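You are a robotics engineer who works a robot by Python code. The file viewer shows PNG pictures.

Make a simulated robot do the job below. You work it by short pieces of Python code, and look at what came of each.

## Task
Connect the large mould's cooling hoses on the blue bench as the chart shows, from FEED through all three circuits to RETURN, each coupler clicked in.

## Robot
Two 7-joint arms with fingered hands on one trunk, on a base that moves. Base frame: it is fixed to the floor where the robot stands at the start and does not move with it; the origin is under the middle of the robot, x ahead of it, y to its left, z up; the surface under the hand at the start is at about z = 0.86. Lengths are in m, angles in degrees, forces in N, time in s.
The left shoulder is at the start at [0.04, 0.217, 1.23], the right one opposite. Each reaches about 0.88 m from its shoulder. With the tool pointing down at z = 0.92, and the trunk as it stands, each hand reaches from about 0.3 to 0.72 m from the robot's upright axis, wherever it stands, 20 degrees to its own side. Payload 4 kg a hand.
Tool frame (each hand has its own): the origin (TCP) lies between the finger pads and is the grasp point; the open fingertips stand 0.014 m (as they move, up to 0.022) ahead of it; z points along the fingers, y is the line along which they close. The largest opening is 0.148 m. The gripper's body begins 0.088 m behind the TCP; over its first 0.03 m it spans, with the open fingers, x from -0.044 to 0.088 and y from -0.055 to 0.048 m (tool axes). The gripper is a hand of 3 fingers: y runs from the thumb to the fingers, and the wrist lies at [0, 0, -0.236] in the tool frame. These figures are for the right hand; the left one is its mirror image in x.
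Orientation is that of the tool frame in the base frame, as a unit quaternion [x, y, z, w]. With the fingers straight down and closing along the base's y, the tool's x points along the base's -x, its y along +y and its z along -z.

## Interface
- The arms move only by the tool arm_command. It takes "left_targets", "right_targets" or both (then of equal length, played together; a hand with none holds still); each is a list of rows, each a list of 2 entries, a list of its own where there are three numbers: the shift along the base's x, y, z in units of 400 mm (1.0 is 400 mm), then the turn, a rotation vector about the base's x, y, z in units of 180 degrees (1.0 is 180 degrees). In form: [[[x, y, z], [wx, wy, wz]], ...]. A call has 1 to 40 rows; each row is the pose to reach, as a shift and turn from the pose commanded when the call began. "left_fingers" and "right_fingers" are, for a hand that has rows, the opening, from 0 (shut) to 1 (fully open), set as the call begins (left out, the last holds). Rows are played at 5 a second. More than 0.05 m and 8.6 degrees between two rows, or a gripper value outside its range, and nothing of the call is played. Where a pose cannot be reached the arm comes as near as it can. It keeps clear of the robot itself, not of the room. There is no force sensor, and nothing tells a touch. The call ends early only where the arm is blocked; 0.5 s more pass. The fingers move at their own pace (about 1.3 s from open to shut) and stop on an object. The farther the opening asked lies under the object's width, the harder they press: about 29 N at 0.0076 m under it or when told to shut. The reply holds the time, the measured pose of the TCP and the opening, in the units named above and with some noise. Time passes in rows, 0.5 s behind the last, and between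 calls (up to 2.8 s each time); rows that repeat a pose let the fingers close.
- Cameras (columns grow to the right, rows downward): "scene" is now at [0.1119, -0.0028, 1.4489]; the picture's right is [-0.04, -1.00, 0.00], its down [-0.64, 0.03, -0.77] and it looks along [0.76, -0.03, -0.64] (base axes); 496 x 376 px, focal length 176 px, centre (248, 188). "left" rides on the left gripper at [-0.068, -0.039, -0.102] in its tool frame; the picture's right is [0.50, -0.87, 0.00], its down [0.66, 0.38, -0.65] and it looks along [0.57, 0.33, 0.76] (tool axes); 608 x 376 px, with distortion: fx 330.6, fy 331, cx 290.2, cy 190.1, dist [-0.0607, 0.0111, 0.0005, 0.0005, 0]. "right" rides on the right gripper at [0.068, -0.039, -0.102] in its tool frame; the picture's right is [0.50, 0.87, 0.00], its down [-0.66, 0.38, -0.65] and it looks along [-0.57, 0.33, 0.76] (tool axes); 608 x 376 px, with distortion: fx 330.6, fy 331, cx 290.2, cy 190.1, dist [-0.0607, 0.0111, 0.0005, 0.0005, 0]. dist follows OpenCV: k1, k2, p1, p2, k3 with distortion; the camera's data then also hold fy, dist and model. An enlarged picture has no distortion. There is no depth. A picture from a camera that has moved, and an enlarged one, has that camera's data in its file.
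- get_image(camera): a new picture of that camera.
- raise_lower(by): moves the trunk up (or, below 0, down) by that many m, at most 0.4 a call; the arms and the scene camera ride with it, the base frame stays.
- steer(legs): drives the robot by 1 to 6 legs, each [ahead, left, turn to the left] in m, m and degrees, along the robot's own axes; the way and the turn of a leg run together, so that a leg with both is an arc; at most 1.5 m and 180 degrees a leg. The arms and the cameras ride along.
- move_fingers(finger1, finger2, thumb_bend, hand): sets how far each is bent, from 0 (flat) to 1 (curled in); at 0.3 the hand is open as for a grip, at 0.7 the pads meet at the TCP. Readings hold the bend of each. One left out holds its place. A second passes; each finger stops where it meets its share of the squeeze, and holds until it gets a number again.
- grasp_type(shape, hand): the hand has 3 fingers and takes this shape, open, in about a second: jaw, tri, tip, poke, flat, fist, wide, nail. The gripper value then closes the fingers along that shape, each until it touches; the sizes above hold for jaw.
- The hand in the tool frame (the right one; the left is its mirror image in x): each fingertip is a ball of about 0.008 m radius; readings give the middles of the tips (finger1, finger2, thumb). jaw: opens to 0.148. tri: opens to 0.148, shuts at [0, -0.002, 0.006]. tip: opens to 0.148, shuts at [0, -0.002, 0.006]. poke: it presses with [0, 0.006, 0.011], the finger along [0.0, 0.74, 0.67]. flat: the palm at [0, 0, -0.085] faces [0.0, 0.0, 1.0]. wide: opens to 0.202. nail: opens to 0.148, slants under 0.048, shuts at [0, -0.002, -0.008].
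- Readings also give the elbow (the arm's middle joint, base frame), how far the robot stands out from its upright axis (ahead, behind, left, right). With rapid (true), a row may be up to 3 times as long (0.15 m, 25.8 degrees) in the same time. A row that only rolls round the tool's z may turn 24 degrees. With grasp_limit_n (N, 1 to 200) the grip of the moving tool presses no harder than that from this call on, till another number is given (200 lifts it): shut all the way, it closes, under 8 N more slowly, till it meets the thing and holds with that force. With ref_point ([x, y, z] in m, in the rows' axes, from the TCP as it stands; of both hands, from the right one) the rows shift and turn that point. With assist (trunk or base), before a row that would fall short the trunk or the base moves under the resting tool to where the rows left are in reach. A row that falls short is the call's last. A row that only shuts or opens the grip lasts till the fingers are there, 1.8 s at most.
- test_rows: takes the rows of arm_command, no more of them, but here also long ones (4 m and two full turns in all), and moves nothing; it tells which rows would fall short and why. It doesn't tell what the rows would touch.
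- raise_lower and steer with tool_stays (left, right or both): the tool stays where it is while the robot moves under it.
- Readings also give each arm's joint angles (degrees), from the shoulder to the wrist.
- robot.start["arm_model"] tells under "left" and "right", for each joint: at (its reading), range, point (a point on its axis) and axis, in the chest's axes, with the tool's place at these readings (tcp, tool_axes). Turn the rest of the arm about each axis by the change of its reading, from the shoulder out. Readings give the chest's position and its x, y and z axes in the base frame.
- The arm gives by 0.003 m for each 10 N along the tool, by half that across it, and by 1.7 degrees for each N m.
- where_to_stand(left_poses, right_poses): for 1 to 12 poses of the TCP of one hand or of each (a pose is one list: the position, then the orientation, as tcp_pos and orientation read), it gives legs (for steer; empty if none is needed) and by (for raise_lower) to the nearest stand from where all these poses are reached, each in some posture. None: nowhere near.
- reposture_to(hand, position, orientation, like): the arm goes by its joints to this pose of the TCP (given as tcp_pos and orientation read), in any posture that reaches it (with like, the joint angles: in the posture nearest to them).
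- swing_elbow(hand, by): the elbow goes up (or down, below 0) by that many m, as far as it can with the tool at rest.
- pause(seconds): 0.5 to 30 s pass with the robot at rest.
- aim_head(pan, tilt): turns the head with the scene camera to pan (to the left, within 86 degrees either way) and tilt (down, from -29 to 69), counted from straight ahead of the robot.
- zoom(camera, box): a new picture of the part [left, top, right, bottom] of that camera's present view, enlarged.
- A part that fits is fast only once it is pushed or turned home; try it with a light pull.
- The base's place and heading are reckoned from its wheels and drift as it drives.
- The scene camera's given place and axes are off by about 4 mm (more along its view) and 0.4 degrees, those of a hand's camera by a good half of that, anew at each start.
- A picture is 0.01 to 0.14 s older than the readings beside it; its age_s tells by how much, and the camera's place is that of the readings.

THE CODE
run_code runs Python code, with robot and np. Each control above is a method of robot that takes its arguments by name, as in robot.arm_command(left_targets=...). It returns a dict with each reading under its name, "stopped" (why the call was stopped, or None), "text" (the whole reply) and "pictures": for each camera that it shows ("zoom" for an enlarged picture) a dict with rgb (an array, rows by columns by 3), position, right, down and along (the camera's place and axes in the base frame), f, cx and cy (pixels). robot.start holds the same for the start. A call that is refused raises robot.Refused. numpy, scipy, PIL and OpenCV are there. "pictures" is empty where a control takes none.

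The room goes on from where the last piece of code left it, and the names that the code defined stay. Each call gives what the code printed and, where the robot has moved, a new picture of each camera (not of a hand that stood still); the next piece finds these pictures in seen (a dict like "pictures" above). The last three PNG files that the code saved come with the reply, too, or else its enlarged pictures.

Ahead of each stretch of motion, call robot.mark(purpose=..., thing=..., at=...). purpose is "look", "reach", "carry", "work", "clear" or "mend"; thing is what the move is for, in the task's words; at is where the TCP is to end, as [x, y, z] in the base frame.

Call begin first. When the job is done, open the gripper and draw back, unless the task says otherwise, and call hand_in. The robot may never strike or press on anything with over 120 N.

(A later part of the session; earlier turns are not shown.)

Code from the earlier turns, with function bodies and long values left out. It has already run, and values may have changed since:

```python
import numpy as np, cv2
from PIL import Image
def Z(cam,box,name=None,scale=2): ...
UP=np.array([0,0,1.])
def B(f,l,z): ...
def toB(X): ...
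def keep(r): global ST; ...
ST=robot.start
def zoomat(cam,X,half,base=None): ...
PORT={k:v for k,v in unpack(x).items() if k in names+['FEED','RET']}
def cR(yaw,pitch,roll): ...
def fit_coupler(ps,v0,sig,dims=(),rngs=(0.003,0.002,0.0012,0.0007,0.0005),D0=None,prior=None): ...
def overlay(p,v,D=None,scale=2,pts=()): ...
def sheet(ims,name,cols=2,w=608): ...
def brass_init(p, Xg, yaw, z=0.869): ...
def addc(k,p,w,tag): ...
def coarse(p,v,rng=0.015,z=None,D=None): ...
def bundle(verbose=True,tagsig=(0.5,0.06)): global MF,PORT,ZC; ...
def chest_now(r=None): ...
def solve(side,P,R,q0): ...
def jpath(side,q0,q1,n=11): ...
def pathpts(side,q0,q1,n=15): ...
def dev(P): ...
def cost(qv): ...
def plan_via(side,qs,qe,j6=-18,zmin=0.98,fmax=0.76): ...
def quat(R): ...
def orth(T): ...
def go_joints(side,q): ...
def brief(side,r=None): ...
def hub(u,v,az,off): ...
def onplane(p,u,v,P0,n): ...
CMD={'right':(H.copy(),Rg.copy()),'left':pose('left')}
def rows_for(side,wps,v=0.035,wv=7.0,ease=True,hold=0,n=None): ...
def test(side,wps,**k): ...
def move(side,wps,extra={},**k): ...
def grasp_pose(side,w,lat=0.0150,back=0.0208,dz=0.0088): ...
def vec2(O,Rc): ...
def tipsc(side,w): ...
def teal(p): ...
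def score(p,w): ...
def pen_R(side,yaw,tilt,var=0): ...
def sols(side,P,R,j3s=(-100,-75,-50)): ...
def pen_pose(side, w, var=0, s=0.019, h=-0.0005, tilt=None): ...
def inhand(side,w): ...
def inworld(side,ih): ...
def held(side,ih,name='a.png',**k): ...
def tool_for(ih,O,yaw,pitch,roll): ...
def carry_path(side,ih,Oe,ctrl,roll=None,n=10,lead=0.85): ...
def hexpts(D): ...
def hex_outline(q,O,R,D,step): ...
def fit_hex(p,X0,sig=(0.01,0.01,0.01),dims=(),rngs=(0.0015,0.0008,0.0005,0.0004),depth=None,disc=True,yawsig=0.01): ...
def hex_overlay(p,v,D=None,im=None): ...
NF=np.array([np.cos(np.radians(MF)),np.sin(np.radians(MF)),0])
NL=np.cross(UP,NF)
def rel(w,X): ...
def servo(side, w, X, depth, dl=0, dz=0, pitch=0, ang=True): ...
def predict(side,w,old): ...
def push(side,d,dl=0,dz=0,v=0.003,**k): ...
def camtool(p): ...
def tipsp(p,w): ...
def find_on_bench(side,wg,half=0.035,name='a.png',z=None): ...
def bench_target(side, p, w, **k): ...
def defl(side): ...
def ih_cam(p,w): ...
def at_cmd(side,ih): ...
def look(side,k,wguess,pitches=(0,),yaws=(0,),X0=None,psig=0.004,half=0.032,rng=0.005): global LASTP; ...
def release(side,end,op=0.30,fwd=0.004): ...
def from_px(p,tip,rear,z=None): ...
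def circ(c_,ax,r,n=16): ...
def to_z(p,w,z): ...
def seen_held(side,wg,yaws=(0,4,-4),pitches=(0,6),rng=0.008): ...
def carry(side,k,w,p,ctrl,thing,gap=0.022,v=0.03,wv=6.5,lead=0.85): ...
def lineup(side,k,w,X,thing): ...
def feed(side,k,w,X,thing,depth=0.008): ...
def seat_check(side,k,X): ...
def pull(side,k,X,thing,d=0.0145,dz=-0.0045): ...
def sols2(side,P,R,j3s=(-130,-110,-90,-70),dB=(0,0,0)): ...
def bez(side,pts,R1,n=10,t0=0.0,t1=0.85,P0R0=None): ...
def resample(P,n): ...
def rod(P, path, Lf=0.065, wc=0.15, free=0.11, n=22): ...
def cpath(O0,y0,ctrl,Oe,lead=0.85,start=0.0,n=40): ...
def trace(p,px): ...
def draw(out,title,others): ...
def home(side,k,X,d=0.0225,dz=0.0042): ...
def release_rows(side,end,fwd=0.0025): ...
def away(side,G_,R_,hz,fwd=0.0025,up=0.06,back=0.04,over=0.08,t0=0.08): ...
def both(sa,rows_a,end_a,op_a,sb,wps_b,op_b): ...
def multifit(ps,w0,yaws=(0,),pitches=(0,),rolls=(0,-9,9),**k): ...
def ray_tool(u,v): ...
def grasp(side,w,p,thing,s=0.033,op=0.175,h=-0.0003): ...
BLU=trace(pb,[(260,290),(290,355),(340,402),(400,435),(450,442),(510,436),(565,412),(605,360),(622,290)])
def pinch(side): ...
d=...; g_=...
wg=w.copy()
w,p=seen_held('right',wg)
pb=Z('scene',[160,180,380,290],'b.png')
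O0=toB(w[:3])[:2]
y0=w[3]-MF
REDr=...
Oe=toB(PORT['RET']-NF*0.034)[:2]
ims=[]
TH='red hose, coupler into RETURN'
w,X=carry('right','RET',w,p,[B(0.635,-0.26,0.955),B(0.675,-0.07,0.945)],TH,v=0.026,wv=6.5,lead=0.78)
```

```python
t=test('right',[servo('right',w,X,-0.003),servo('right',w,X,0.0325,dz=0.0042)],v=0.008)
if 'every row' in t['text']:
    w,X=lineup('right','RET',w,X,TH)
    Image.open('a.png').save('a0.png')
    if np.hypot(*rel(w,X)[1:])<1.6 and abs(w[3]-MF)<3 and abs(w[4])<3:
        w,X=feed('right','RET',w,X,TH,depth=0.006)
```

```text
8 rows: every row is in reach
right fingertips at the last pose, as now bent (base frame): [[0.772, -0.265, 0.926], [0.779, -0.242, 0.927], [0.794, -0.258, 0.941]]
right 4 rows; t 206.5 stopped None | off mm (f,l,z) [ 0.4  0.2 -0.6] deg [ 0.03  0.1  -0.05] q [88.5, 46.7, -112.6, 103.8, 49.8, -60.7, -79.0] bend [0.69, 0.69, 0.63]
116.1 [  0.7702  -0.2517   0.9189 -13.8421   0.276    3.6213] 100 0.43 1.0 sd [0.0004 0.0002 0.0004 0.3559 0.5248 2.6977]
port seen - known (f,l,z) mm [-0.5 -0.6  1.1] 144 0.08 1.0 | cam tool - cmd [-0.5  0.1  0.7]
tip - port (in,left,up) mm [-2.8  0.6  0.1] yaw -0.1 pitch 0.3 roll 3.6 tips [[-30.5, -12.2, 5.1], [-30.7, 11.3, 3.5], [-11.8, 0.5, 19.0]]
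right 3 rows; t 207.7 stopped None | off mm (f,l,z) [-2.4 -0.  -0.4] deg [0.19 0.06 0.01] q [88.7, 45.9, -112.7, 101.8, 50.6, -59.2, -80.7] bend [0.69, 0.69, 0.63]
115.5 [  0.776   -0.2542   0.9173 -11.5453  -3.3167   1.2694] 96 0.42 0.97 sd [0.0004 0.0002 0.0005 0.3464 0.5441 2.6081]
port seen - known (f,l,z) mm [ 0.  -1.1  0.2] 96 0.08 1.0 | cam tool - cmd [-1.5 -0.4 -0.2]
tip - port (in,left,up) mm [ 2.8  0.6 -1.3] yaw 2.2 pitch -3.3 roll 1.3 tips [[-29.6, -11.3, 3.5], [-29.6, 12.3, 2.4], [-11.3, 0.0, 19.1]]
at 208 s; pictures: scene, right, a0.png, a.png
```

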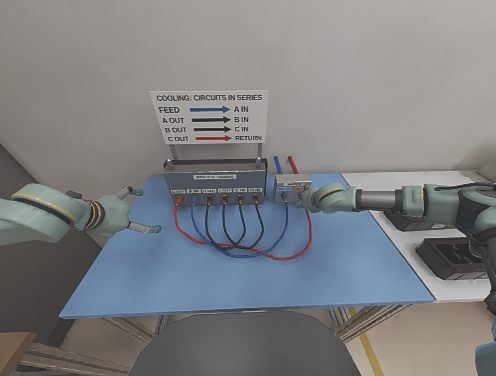

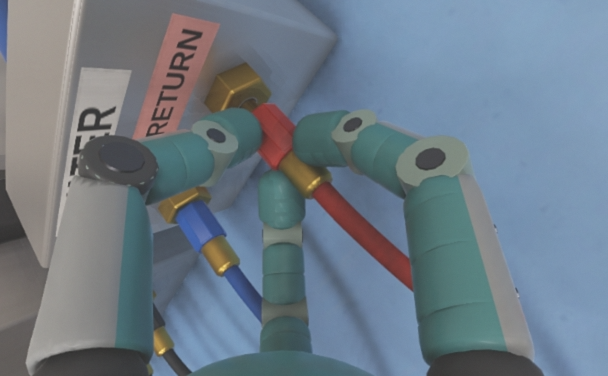

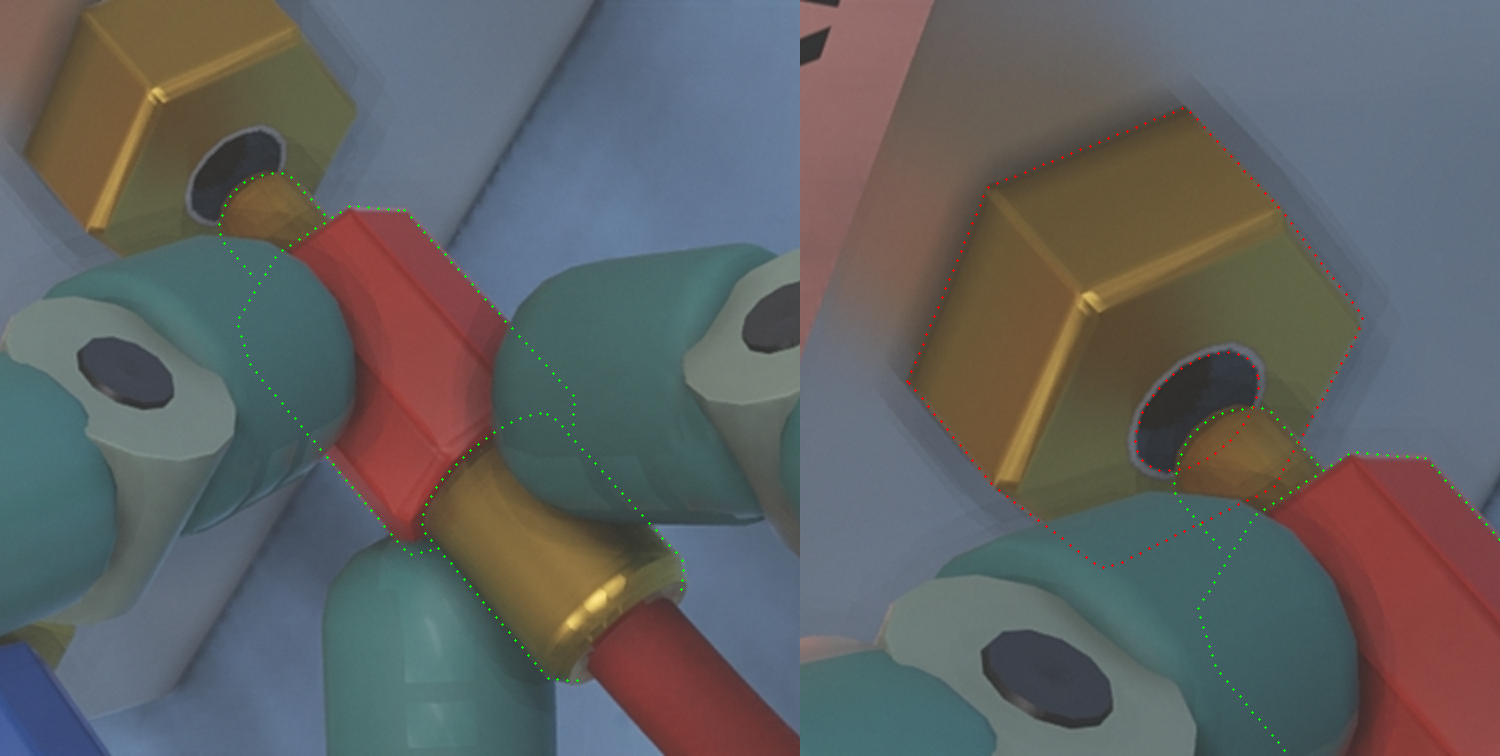

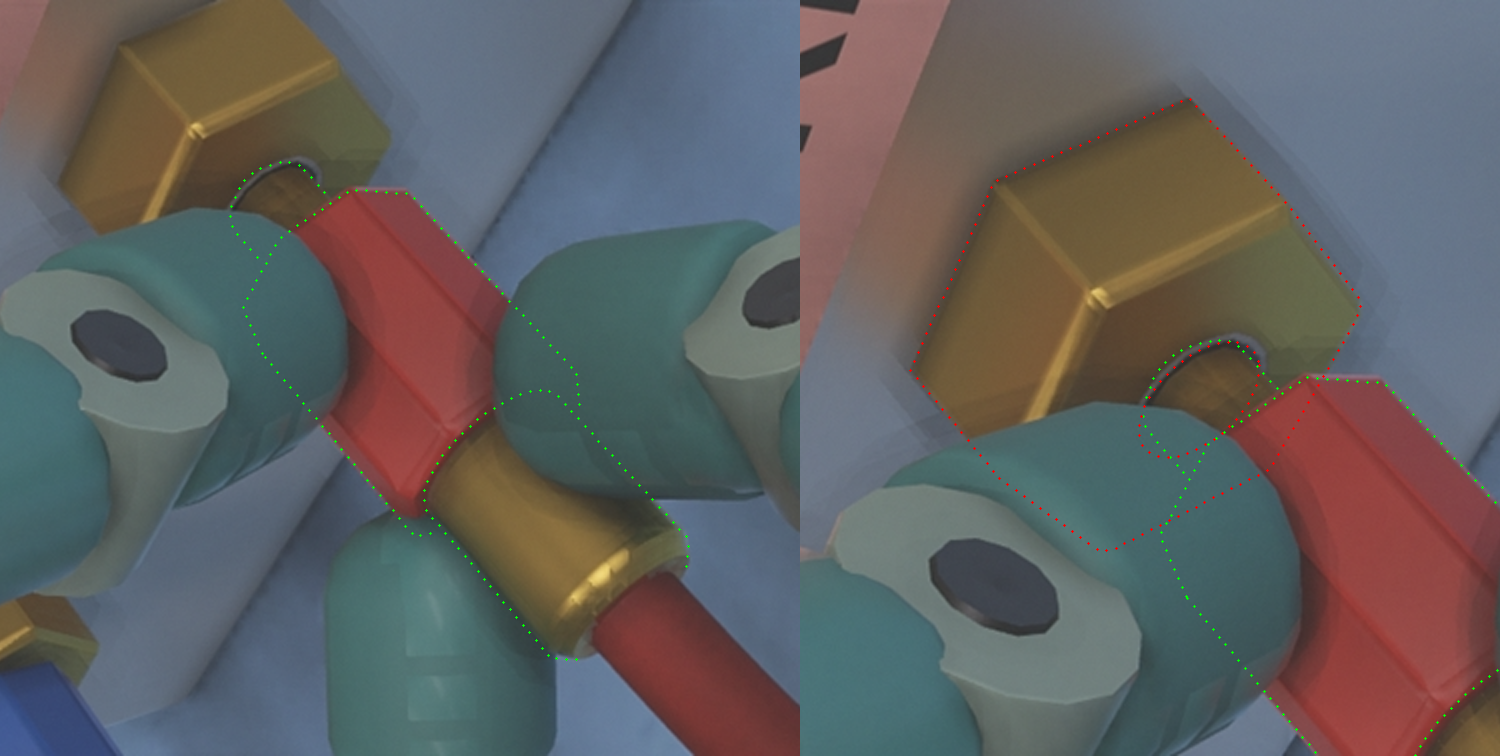

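```python
robot.mark(purpose='work',thing=TH,at=(CMD['right'][0]+NF*0.0225+UP*0.0036).tolist())
w,X=home('right','RET',X,dz=0.0036)
```

```text
right 7 rows; t 209.5 stopped None | off mm (f,l,z) [-10.9   0.1   1. ] deg [0.15 0.69 0.06] q [89.4, 43.8, -113.0, 97.0, 53.7, -56.4, -84.6] bend [0.67, 0.68, 0.63]
[[0.0125, 0.0091, 0.0033], [-0.0116, 0.0089, 0.0041], [0.0002, -0.0214, 0.0057]]
score 116 tip - port [12.3  0.7 -1.3] yaw 0.8 pitch -1.3 tips [[-29.9, -12.6, 4.3], [-29.1, 11.5, 2.4], [-6.6, 0.9, 23.4]] arm off [-10.1   0.9   0.9]
at 209 s; pictures: scene, right, a.png
```

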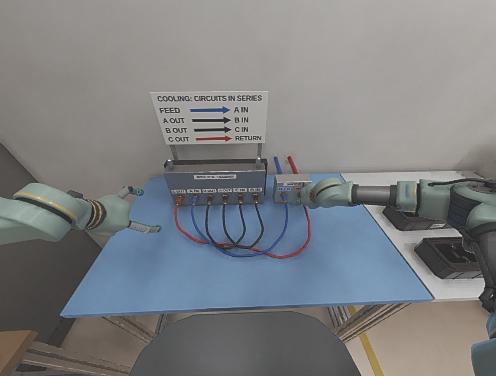

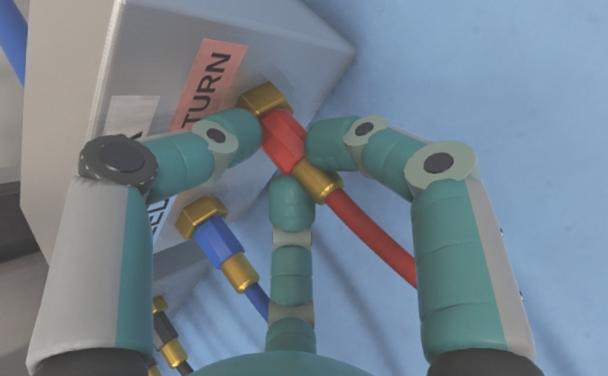

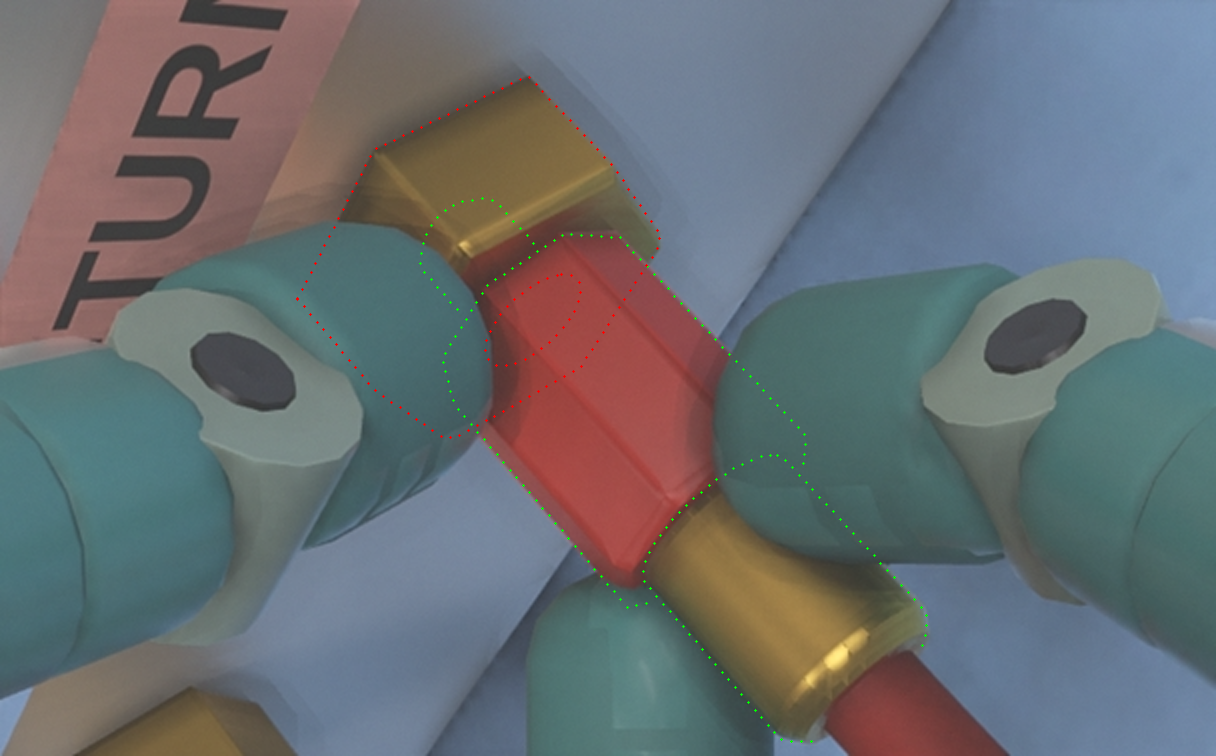

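```python
w,X=pull('right','RET',X,'red hose, coupler in RETURN',d=0.0165,dz=-0.0036); print(ST['right_fingertips'])
```

```text
right 3 rows; t 210.4 stopped None | off mm (f,l,z) [2.3 0.5 0.8] deg [-0.05  0.02 -0.08] q [88.8, 45.0, -112.5, 99.8, 51.2, -58.3, -81.9] bend [0.68, 0.69, 0.63]
score 106 tip - port [12.2  0.5 -1.1] yaw 1.0 pitch -1.7 tips [[-30.8, -11.3, 4.5], [-29.5, 11.8, 3.2], [-9.2, 0.7, 20.0]] arm off [1.9 2.3 1.9]
[[0.0116, 0.0046, 0.0023], [-0.0116, 0.004, 0.0033], [0.0001, -0.0219, 0.0067]]
at 210 s; pictures: scene, right, left, a.png
```

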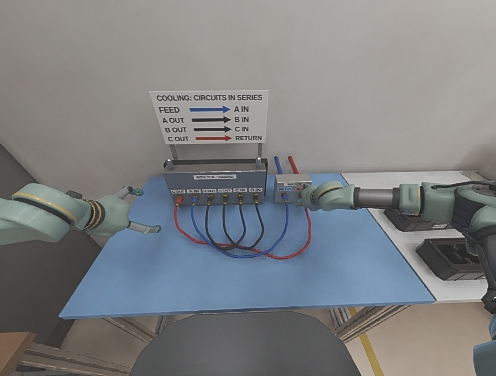

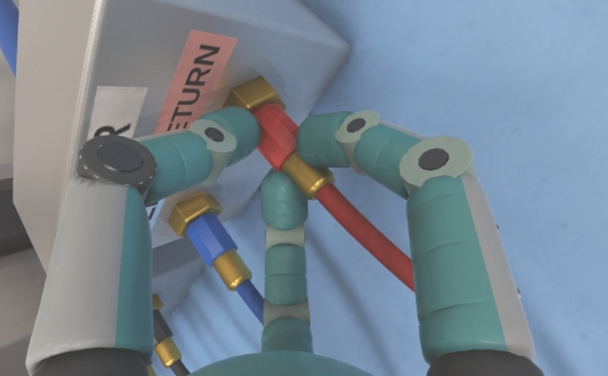

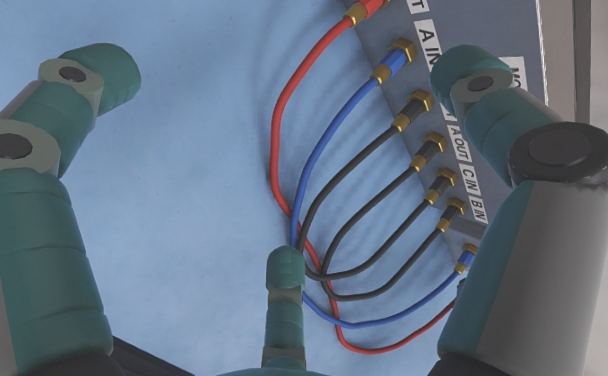

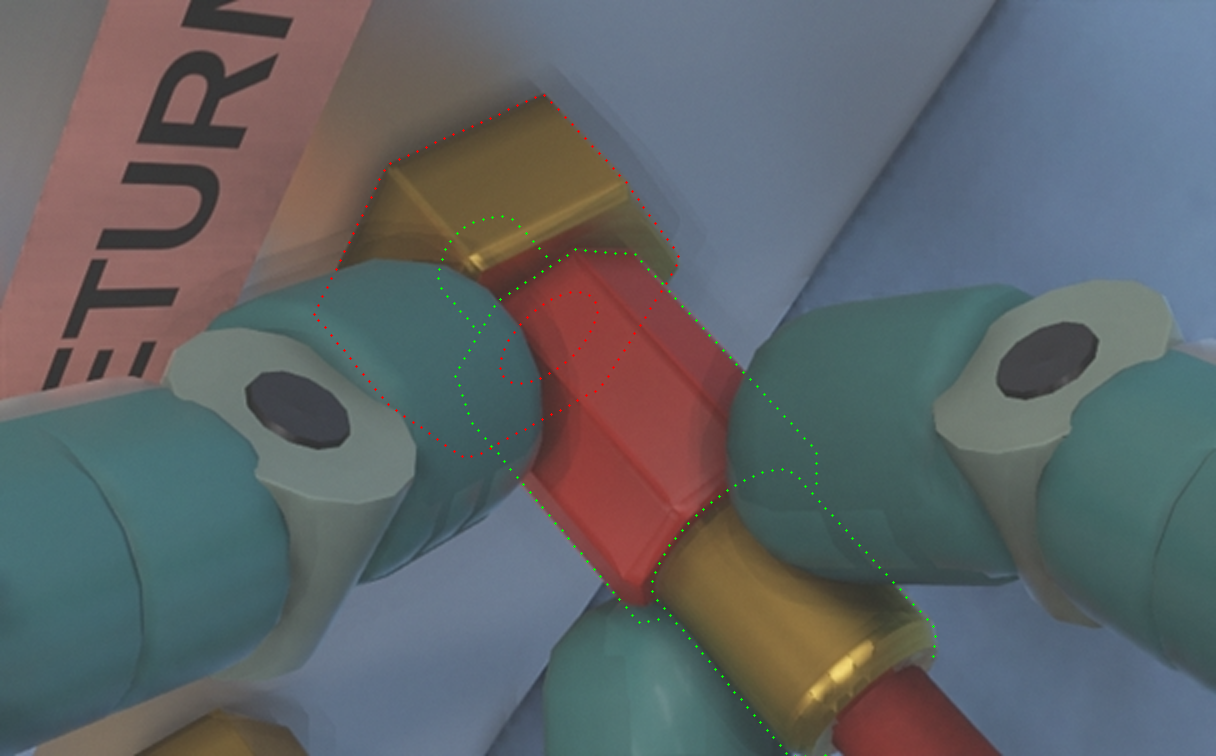

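```python
Pc,Rc=CMD['right']; E=B(0.61,-0.11,1.06)
st=(Pc+NF*0.0025-NF*0.012+UP*0.025,Rc)
wl1=bez('right',[st[0]-NF*0.02+UP*0.035,st[0]-NF*0.05+UP*0.055-NL*0.005],Rc,n=4,P0R0=st)
print(robot.test_rows(right_targets=release_rows('right',wl1+[(E,Rc)]))['text'][:80])
robot.mark(purpose='clear',thing='red hose, coupler in RETURN',at=E.tolist())
r=release('right',wl1,op=0.28,fwd=0.0025)
if r is not None: r=move('right',[(E,Rc)],v=0.028,extra={'right_fingers':0.8})
pb=Z('scene',[140,85,330,275],'b.png'); pb['cam']='scene'
z1=Z('scene',[168,180,240,220],'c.png'); z2=Z('scene',[238,176,314,218],'d.png')
```

```text
every row is in reach
right fingertips at the last pose, as now bent (base frame
t 212.7 stopped None tcp [0.6949, -0.2405, 1.0055] B [ 0.7321 -0.0691  1.0055] q [101.4, 52.8, -114.8, 117.9, 61.0, -69.6, -77.6] w 0.0407 bend [0.59, 0.59, 0.59] tips [[0.0255, 0.0138, 0.0058], [-0.0242, 0.0138, 0.0062], [-0.0012, -0.0287, 0.0062]] chest [0.1881, 0.1587, 1.2214]
right 7 rows; t 214.5 stopped None | off mm (f,l,z) [-0.1  0.   0.5] deg [ 0.07 -0.03  0.05] q [112.4, 71.5, -114.4, 142.2, 71.3, -82.5, -76.7] bend [0.38, 0.38, 0.4]
at 215 s; pictures: scene, right, b.png, c.png, d.png
```

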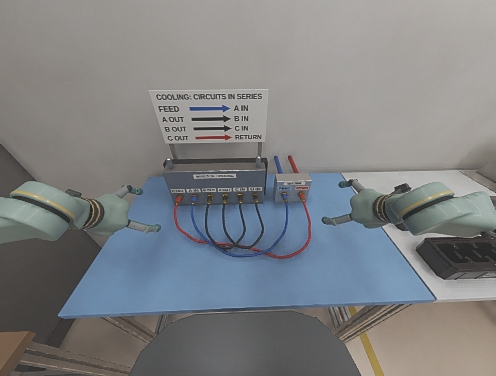

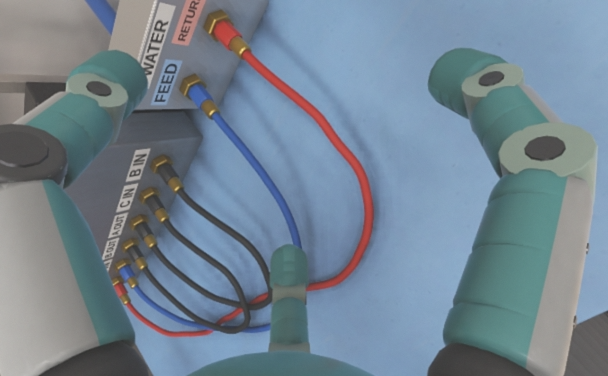

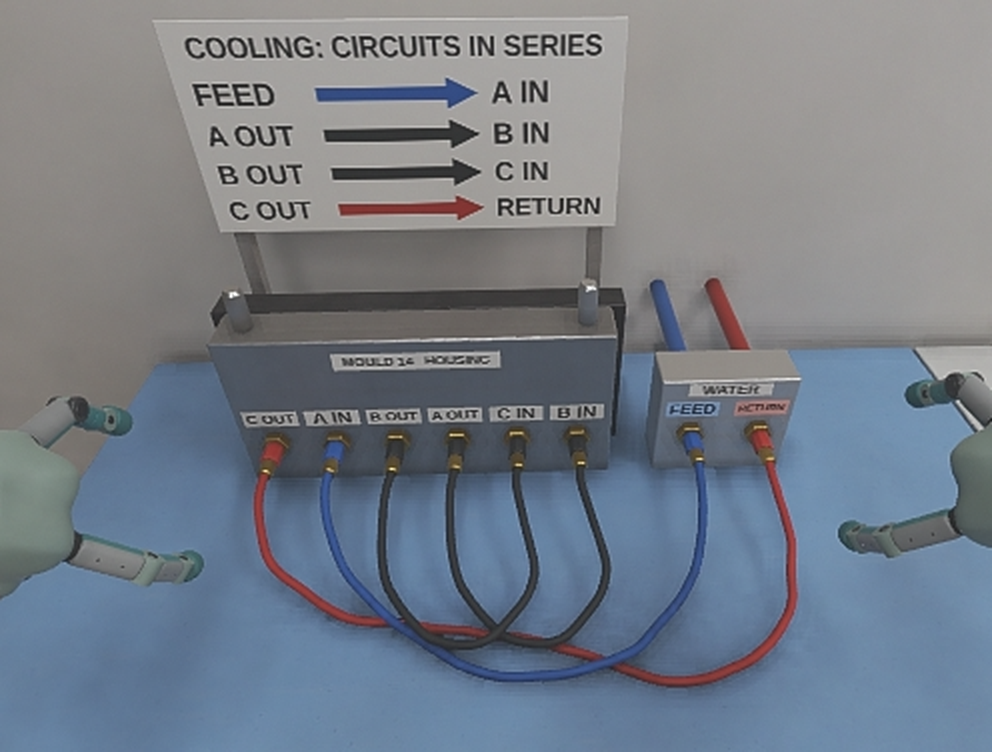

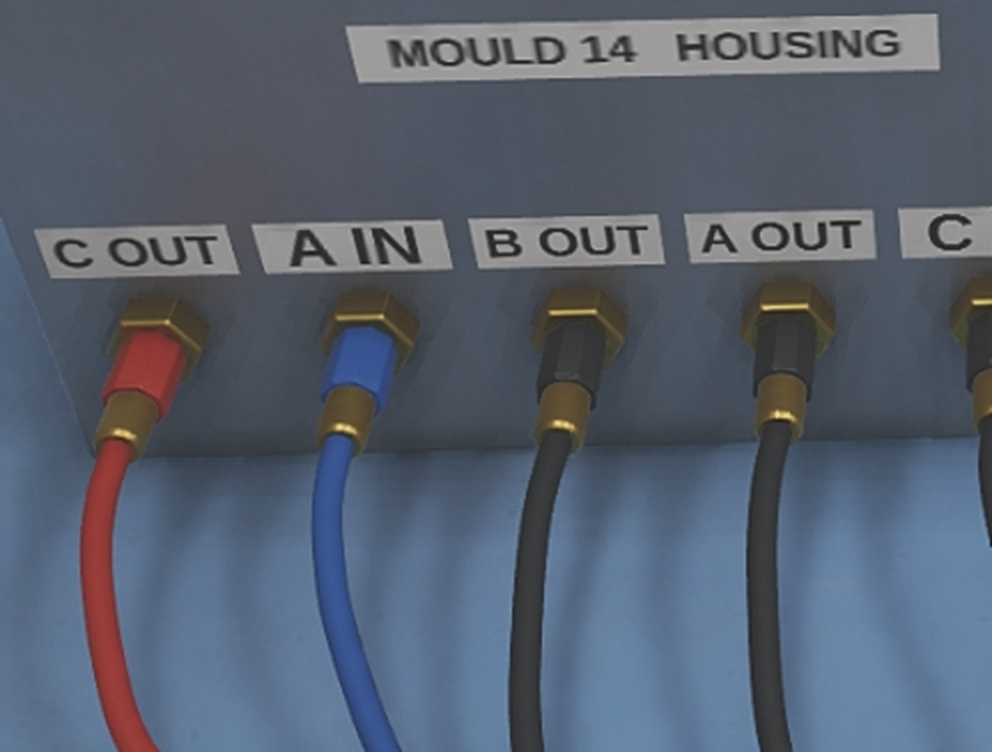

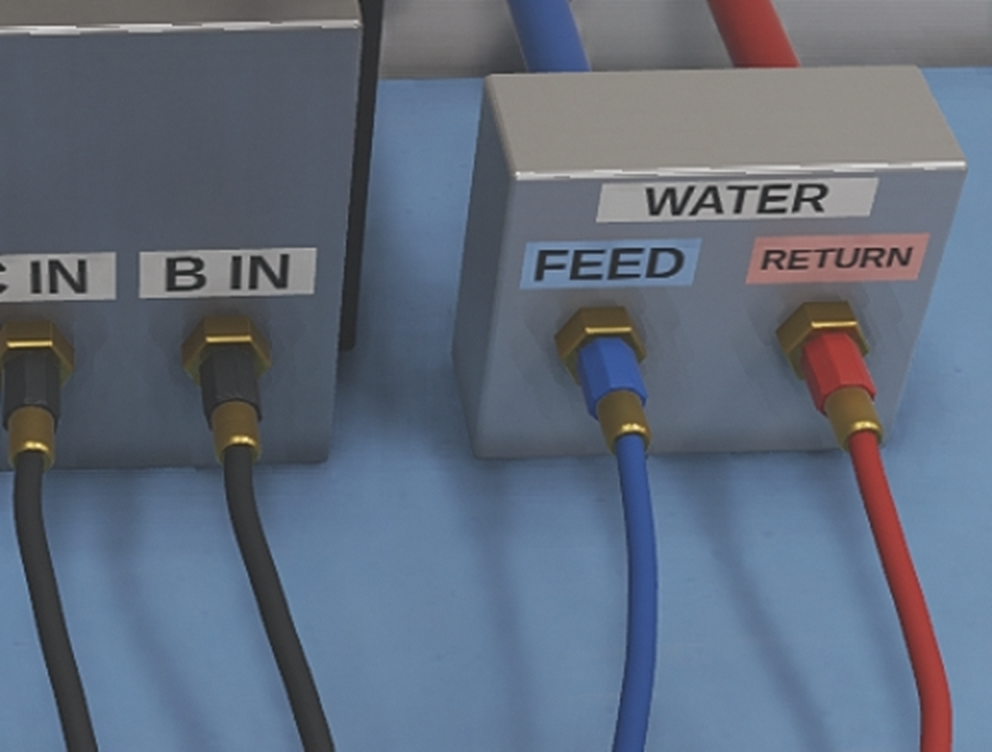

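```python
tiles=[]
for k,cam in [('COUT','scene'),('AIN','left'),('BOUT','left'),('AOUT','left'),('CIN','right'),('BIN','right'),('FEED','right'),('RET','right')]:
    pz=zoomat(cam,PORT[k]-NF*0.014,0.036); im=pz['rgb']; H,W=im.shape[:2]; c0=(W-H)//2
    t=cv2.resize(np.ascontiguousarray(im[:,c0:c0+H]),(376,376),interpolation=cv2.INTER_CUBIC)
    t=np.clip(255*(t/255.)**0.7,0,255).astype(np.uint8); cv2.putText(t,k,(6,24),0,0.8,(255,255,0),2); tiles.append(t)
Image.fromarray(np.vstack([np.hstack(tiles[:4]),np.hstack(tiles[4:])])).save('a.png')
```

```text
at 215 s; pictures: a.png
```

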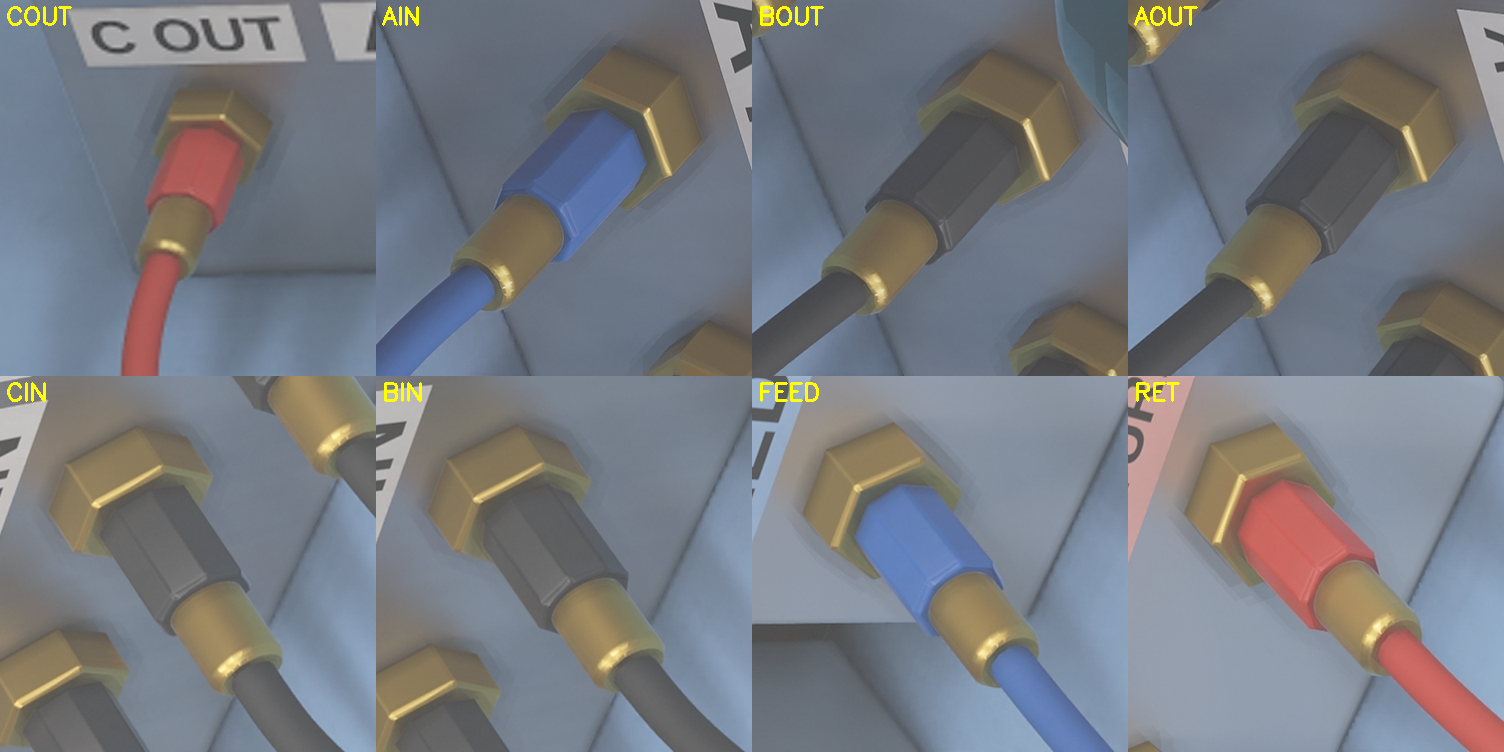

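Request:
hand_in()

```text
Handed in.
```

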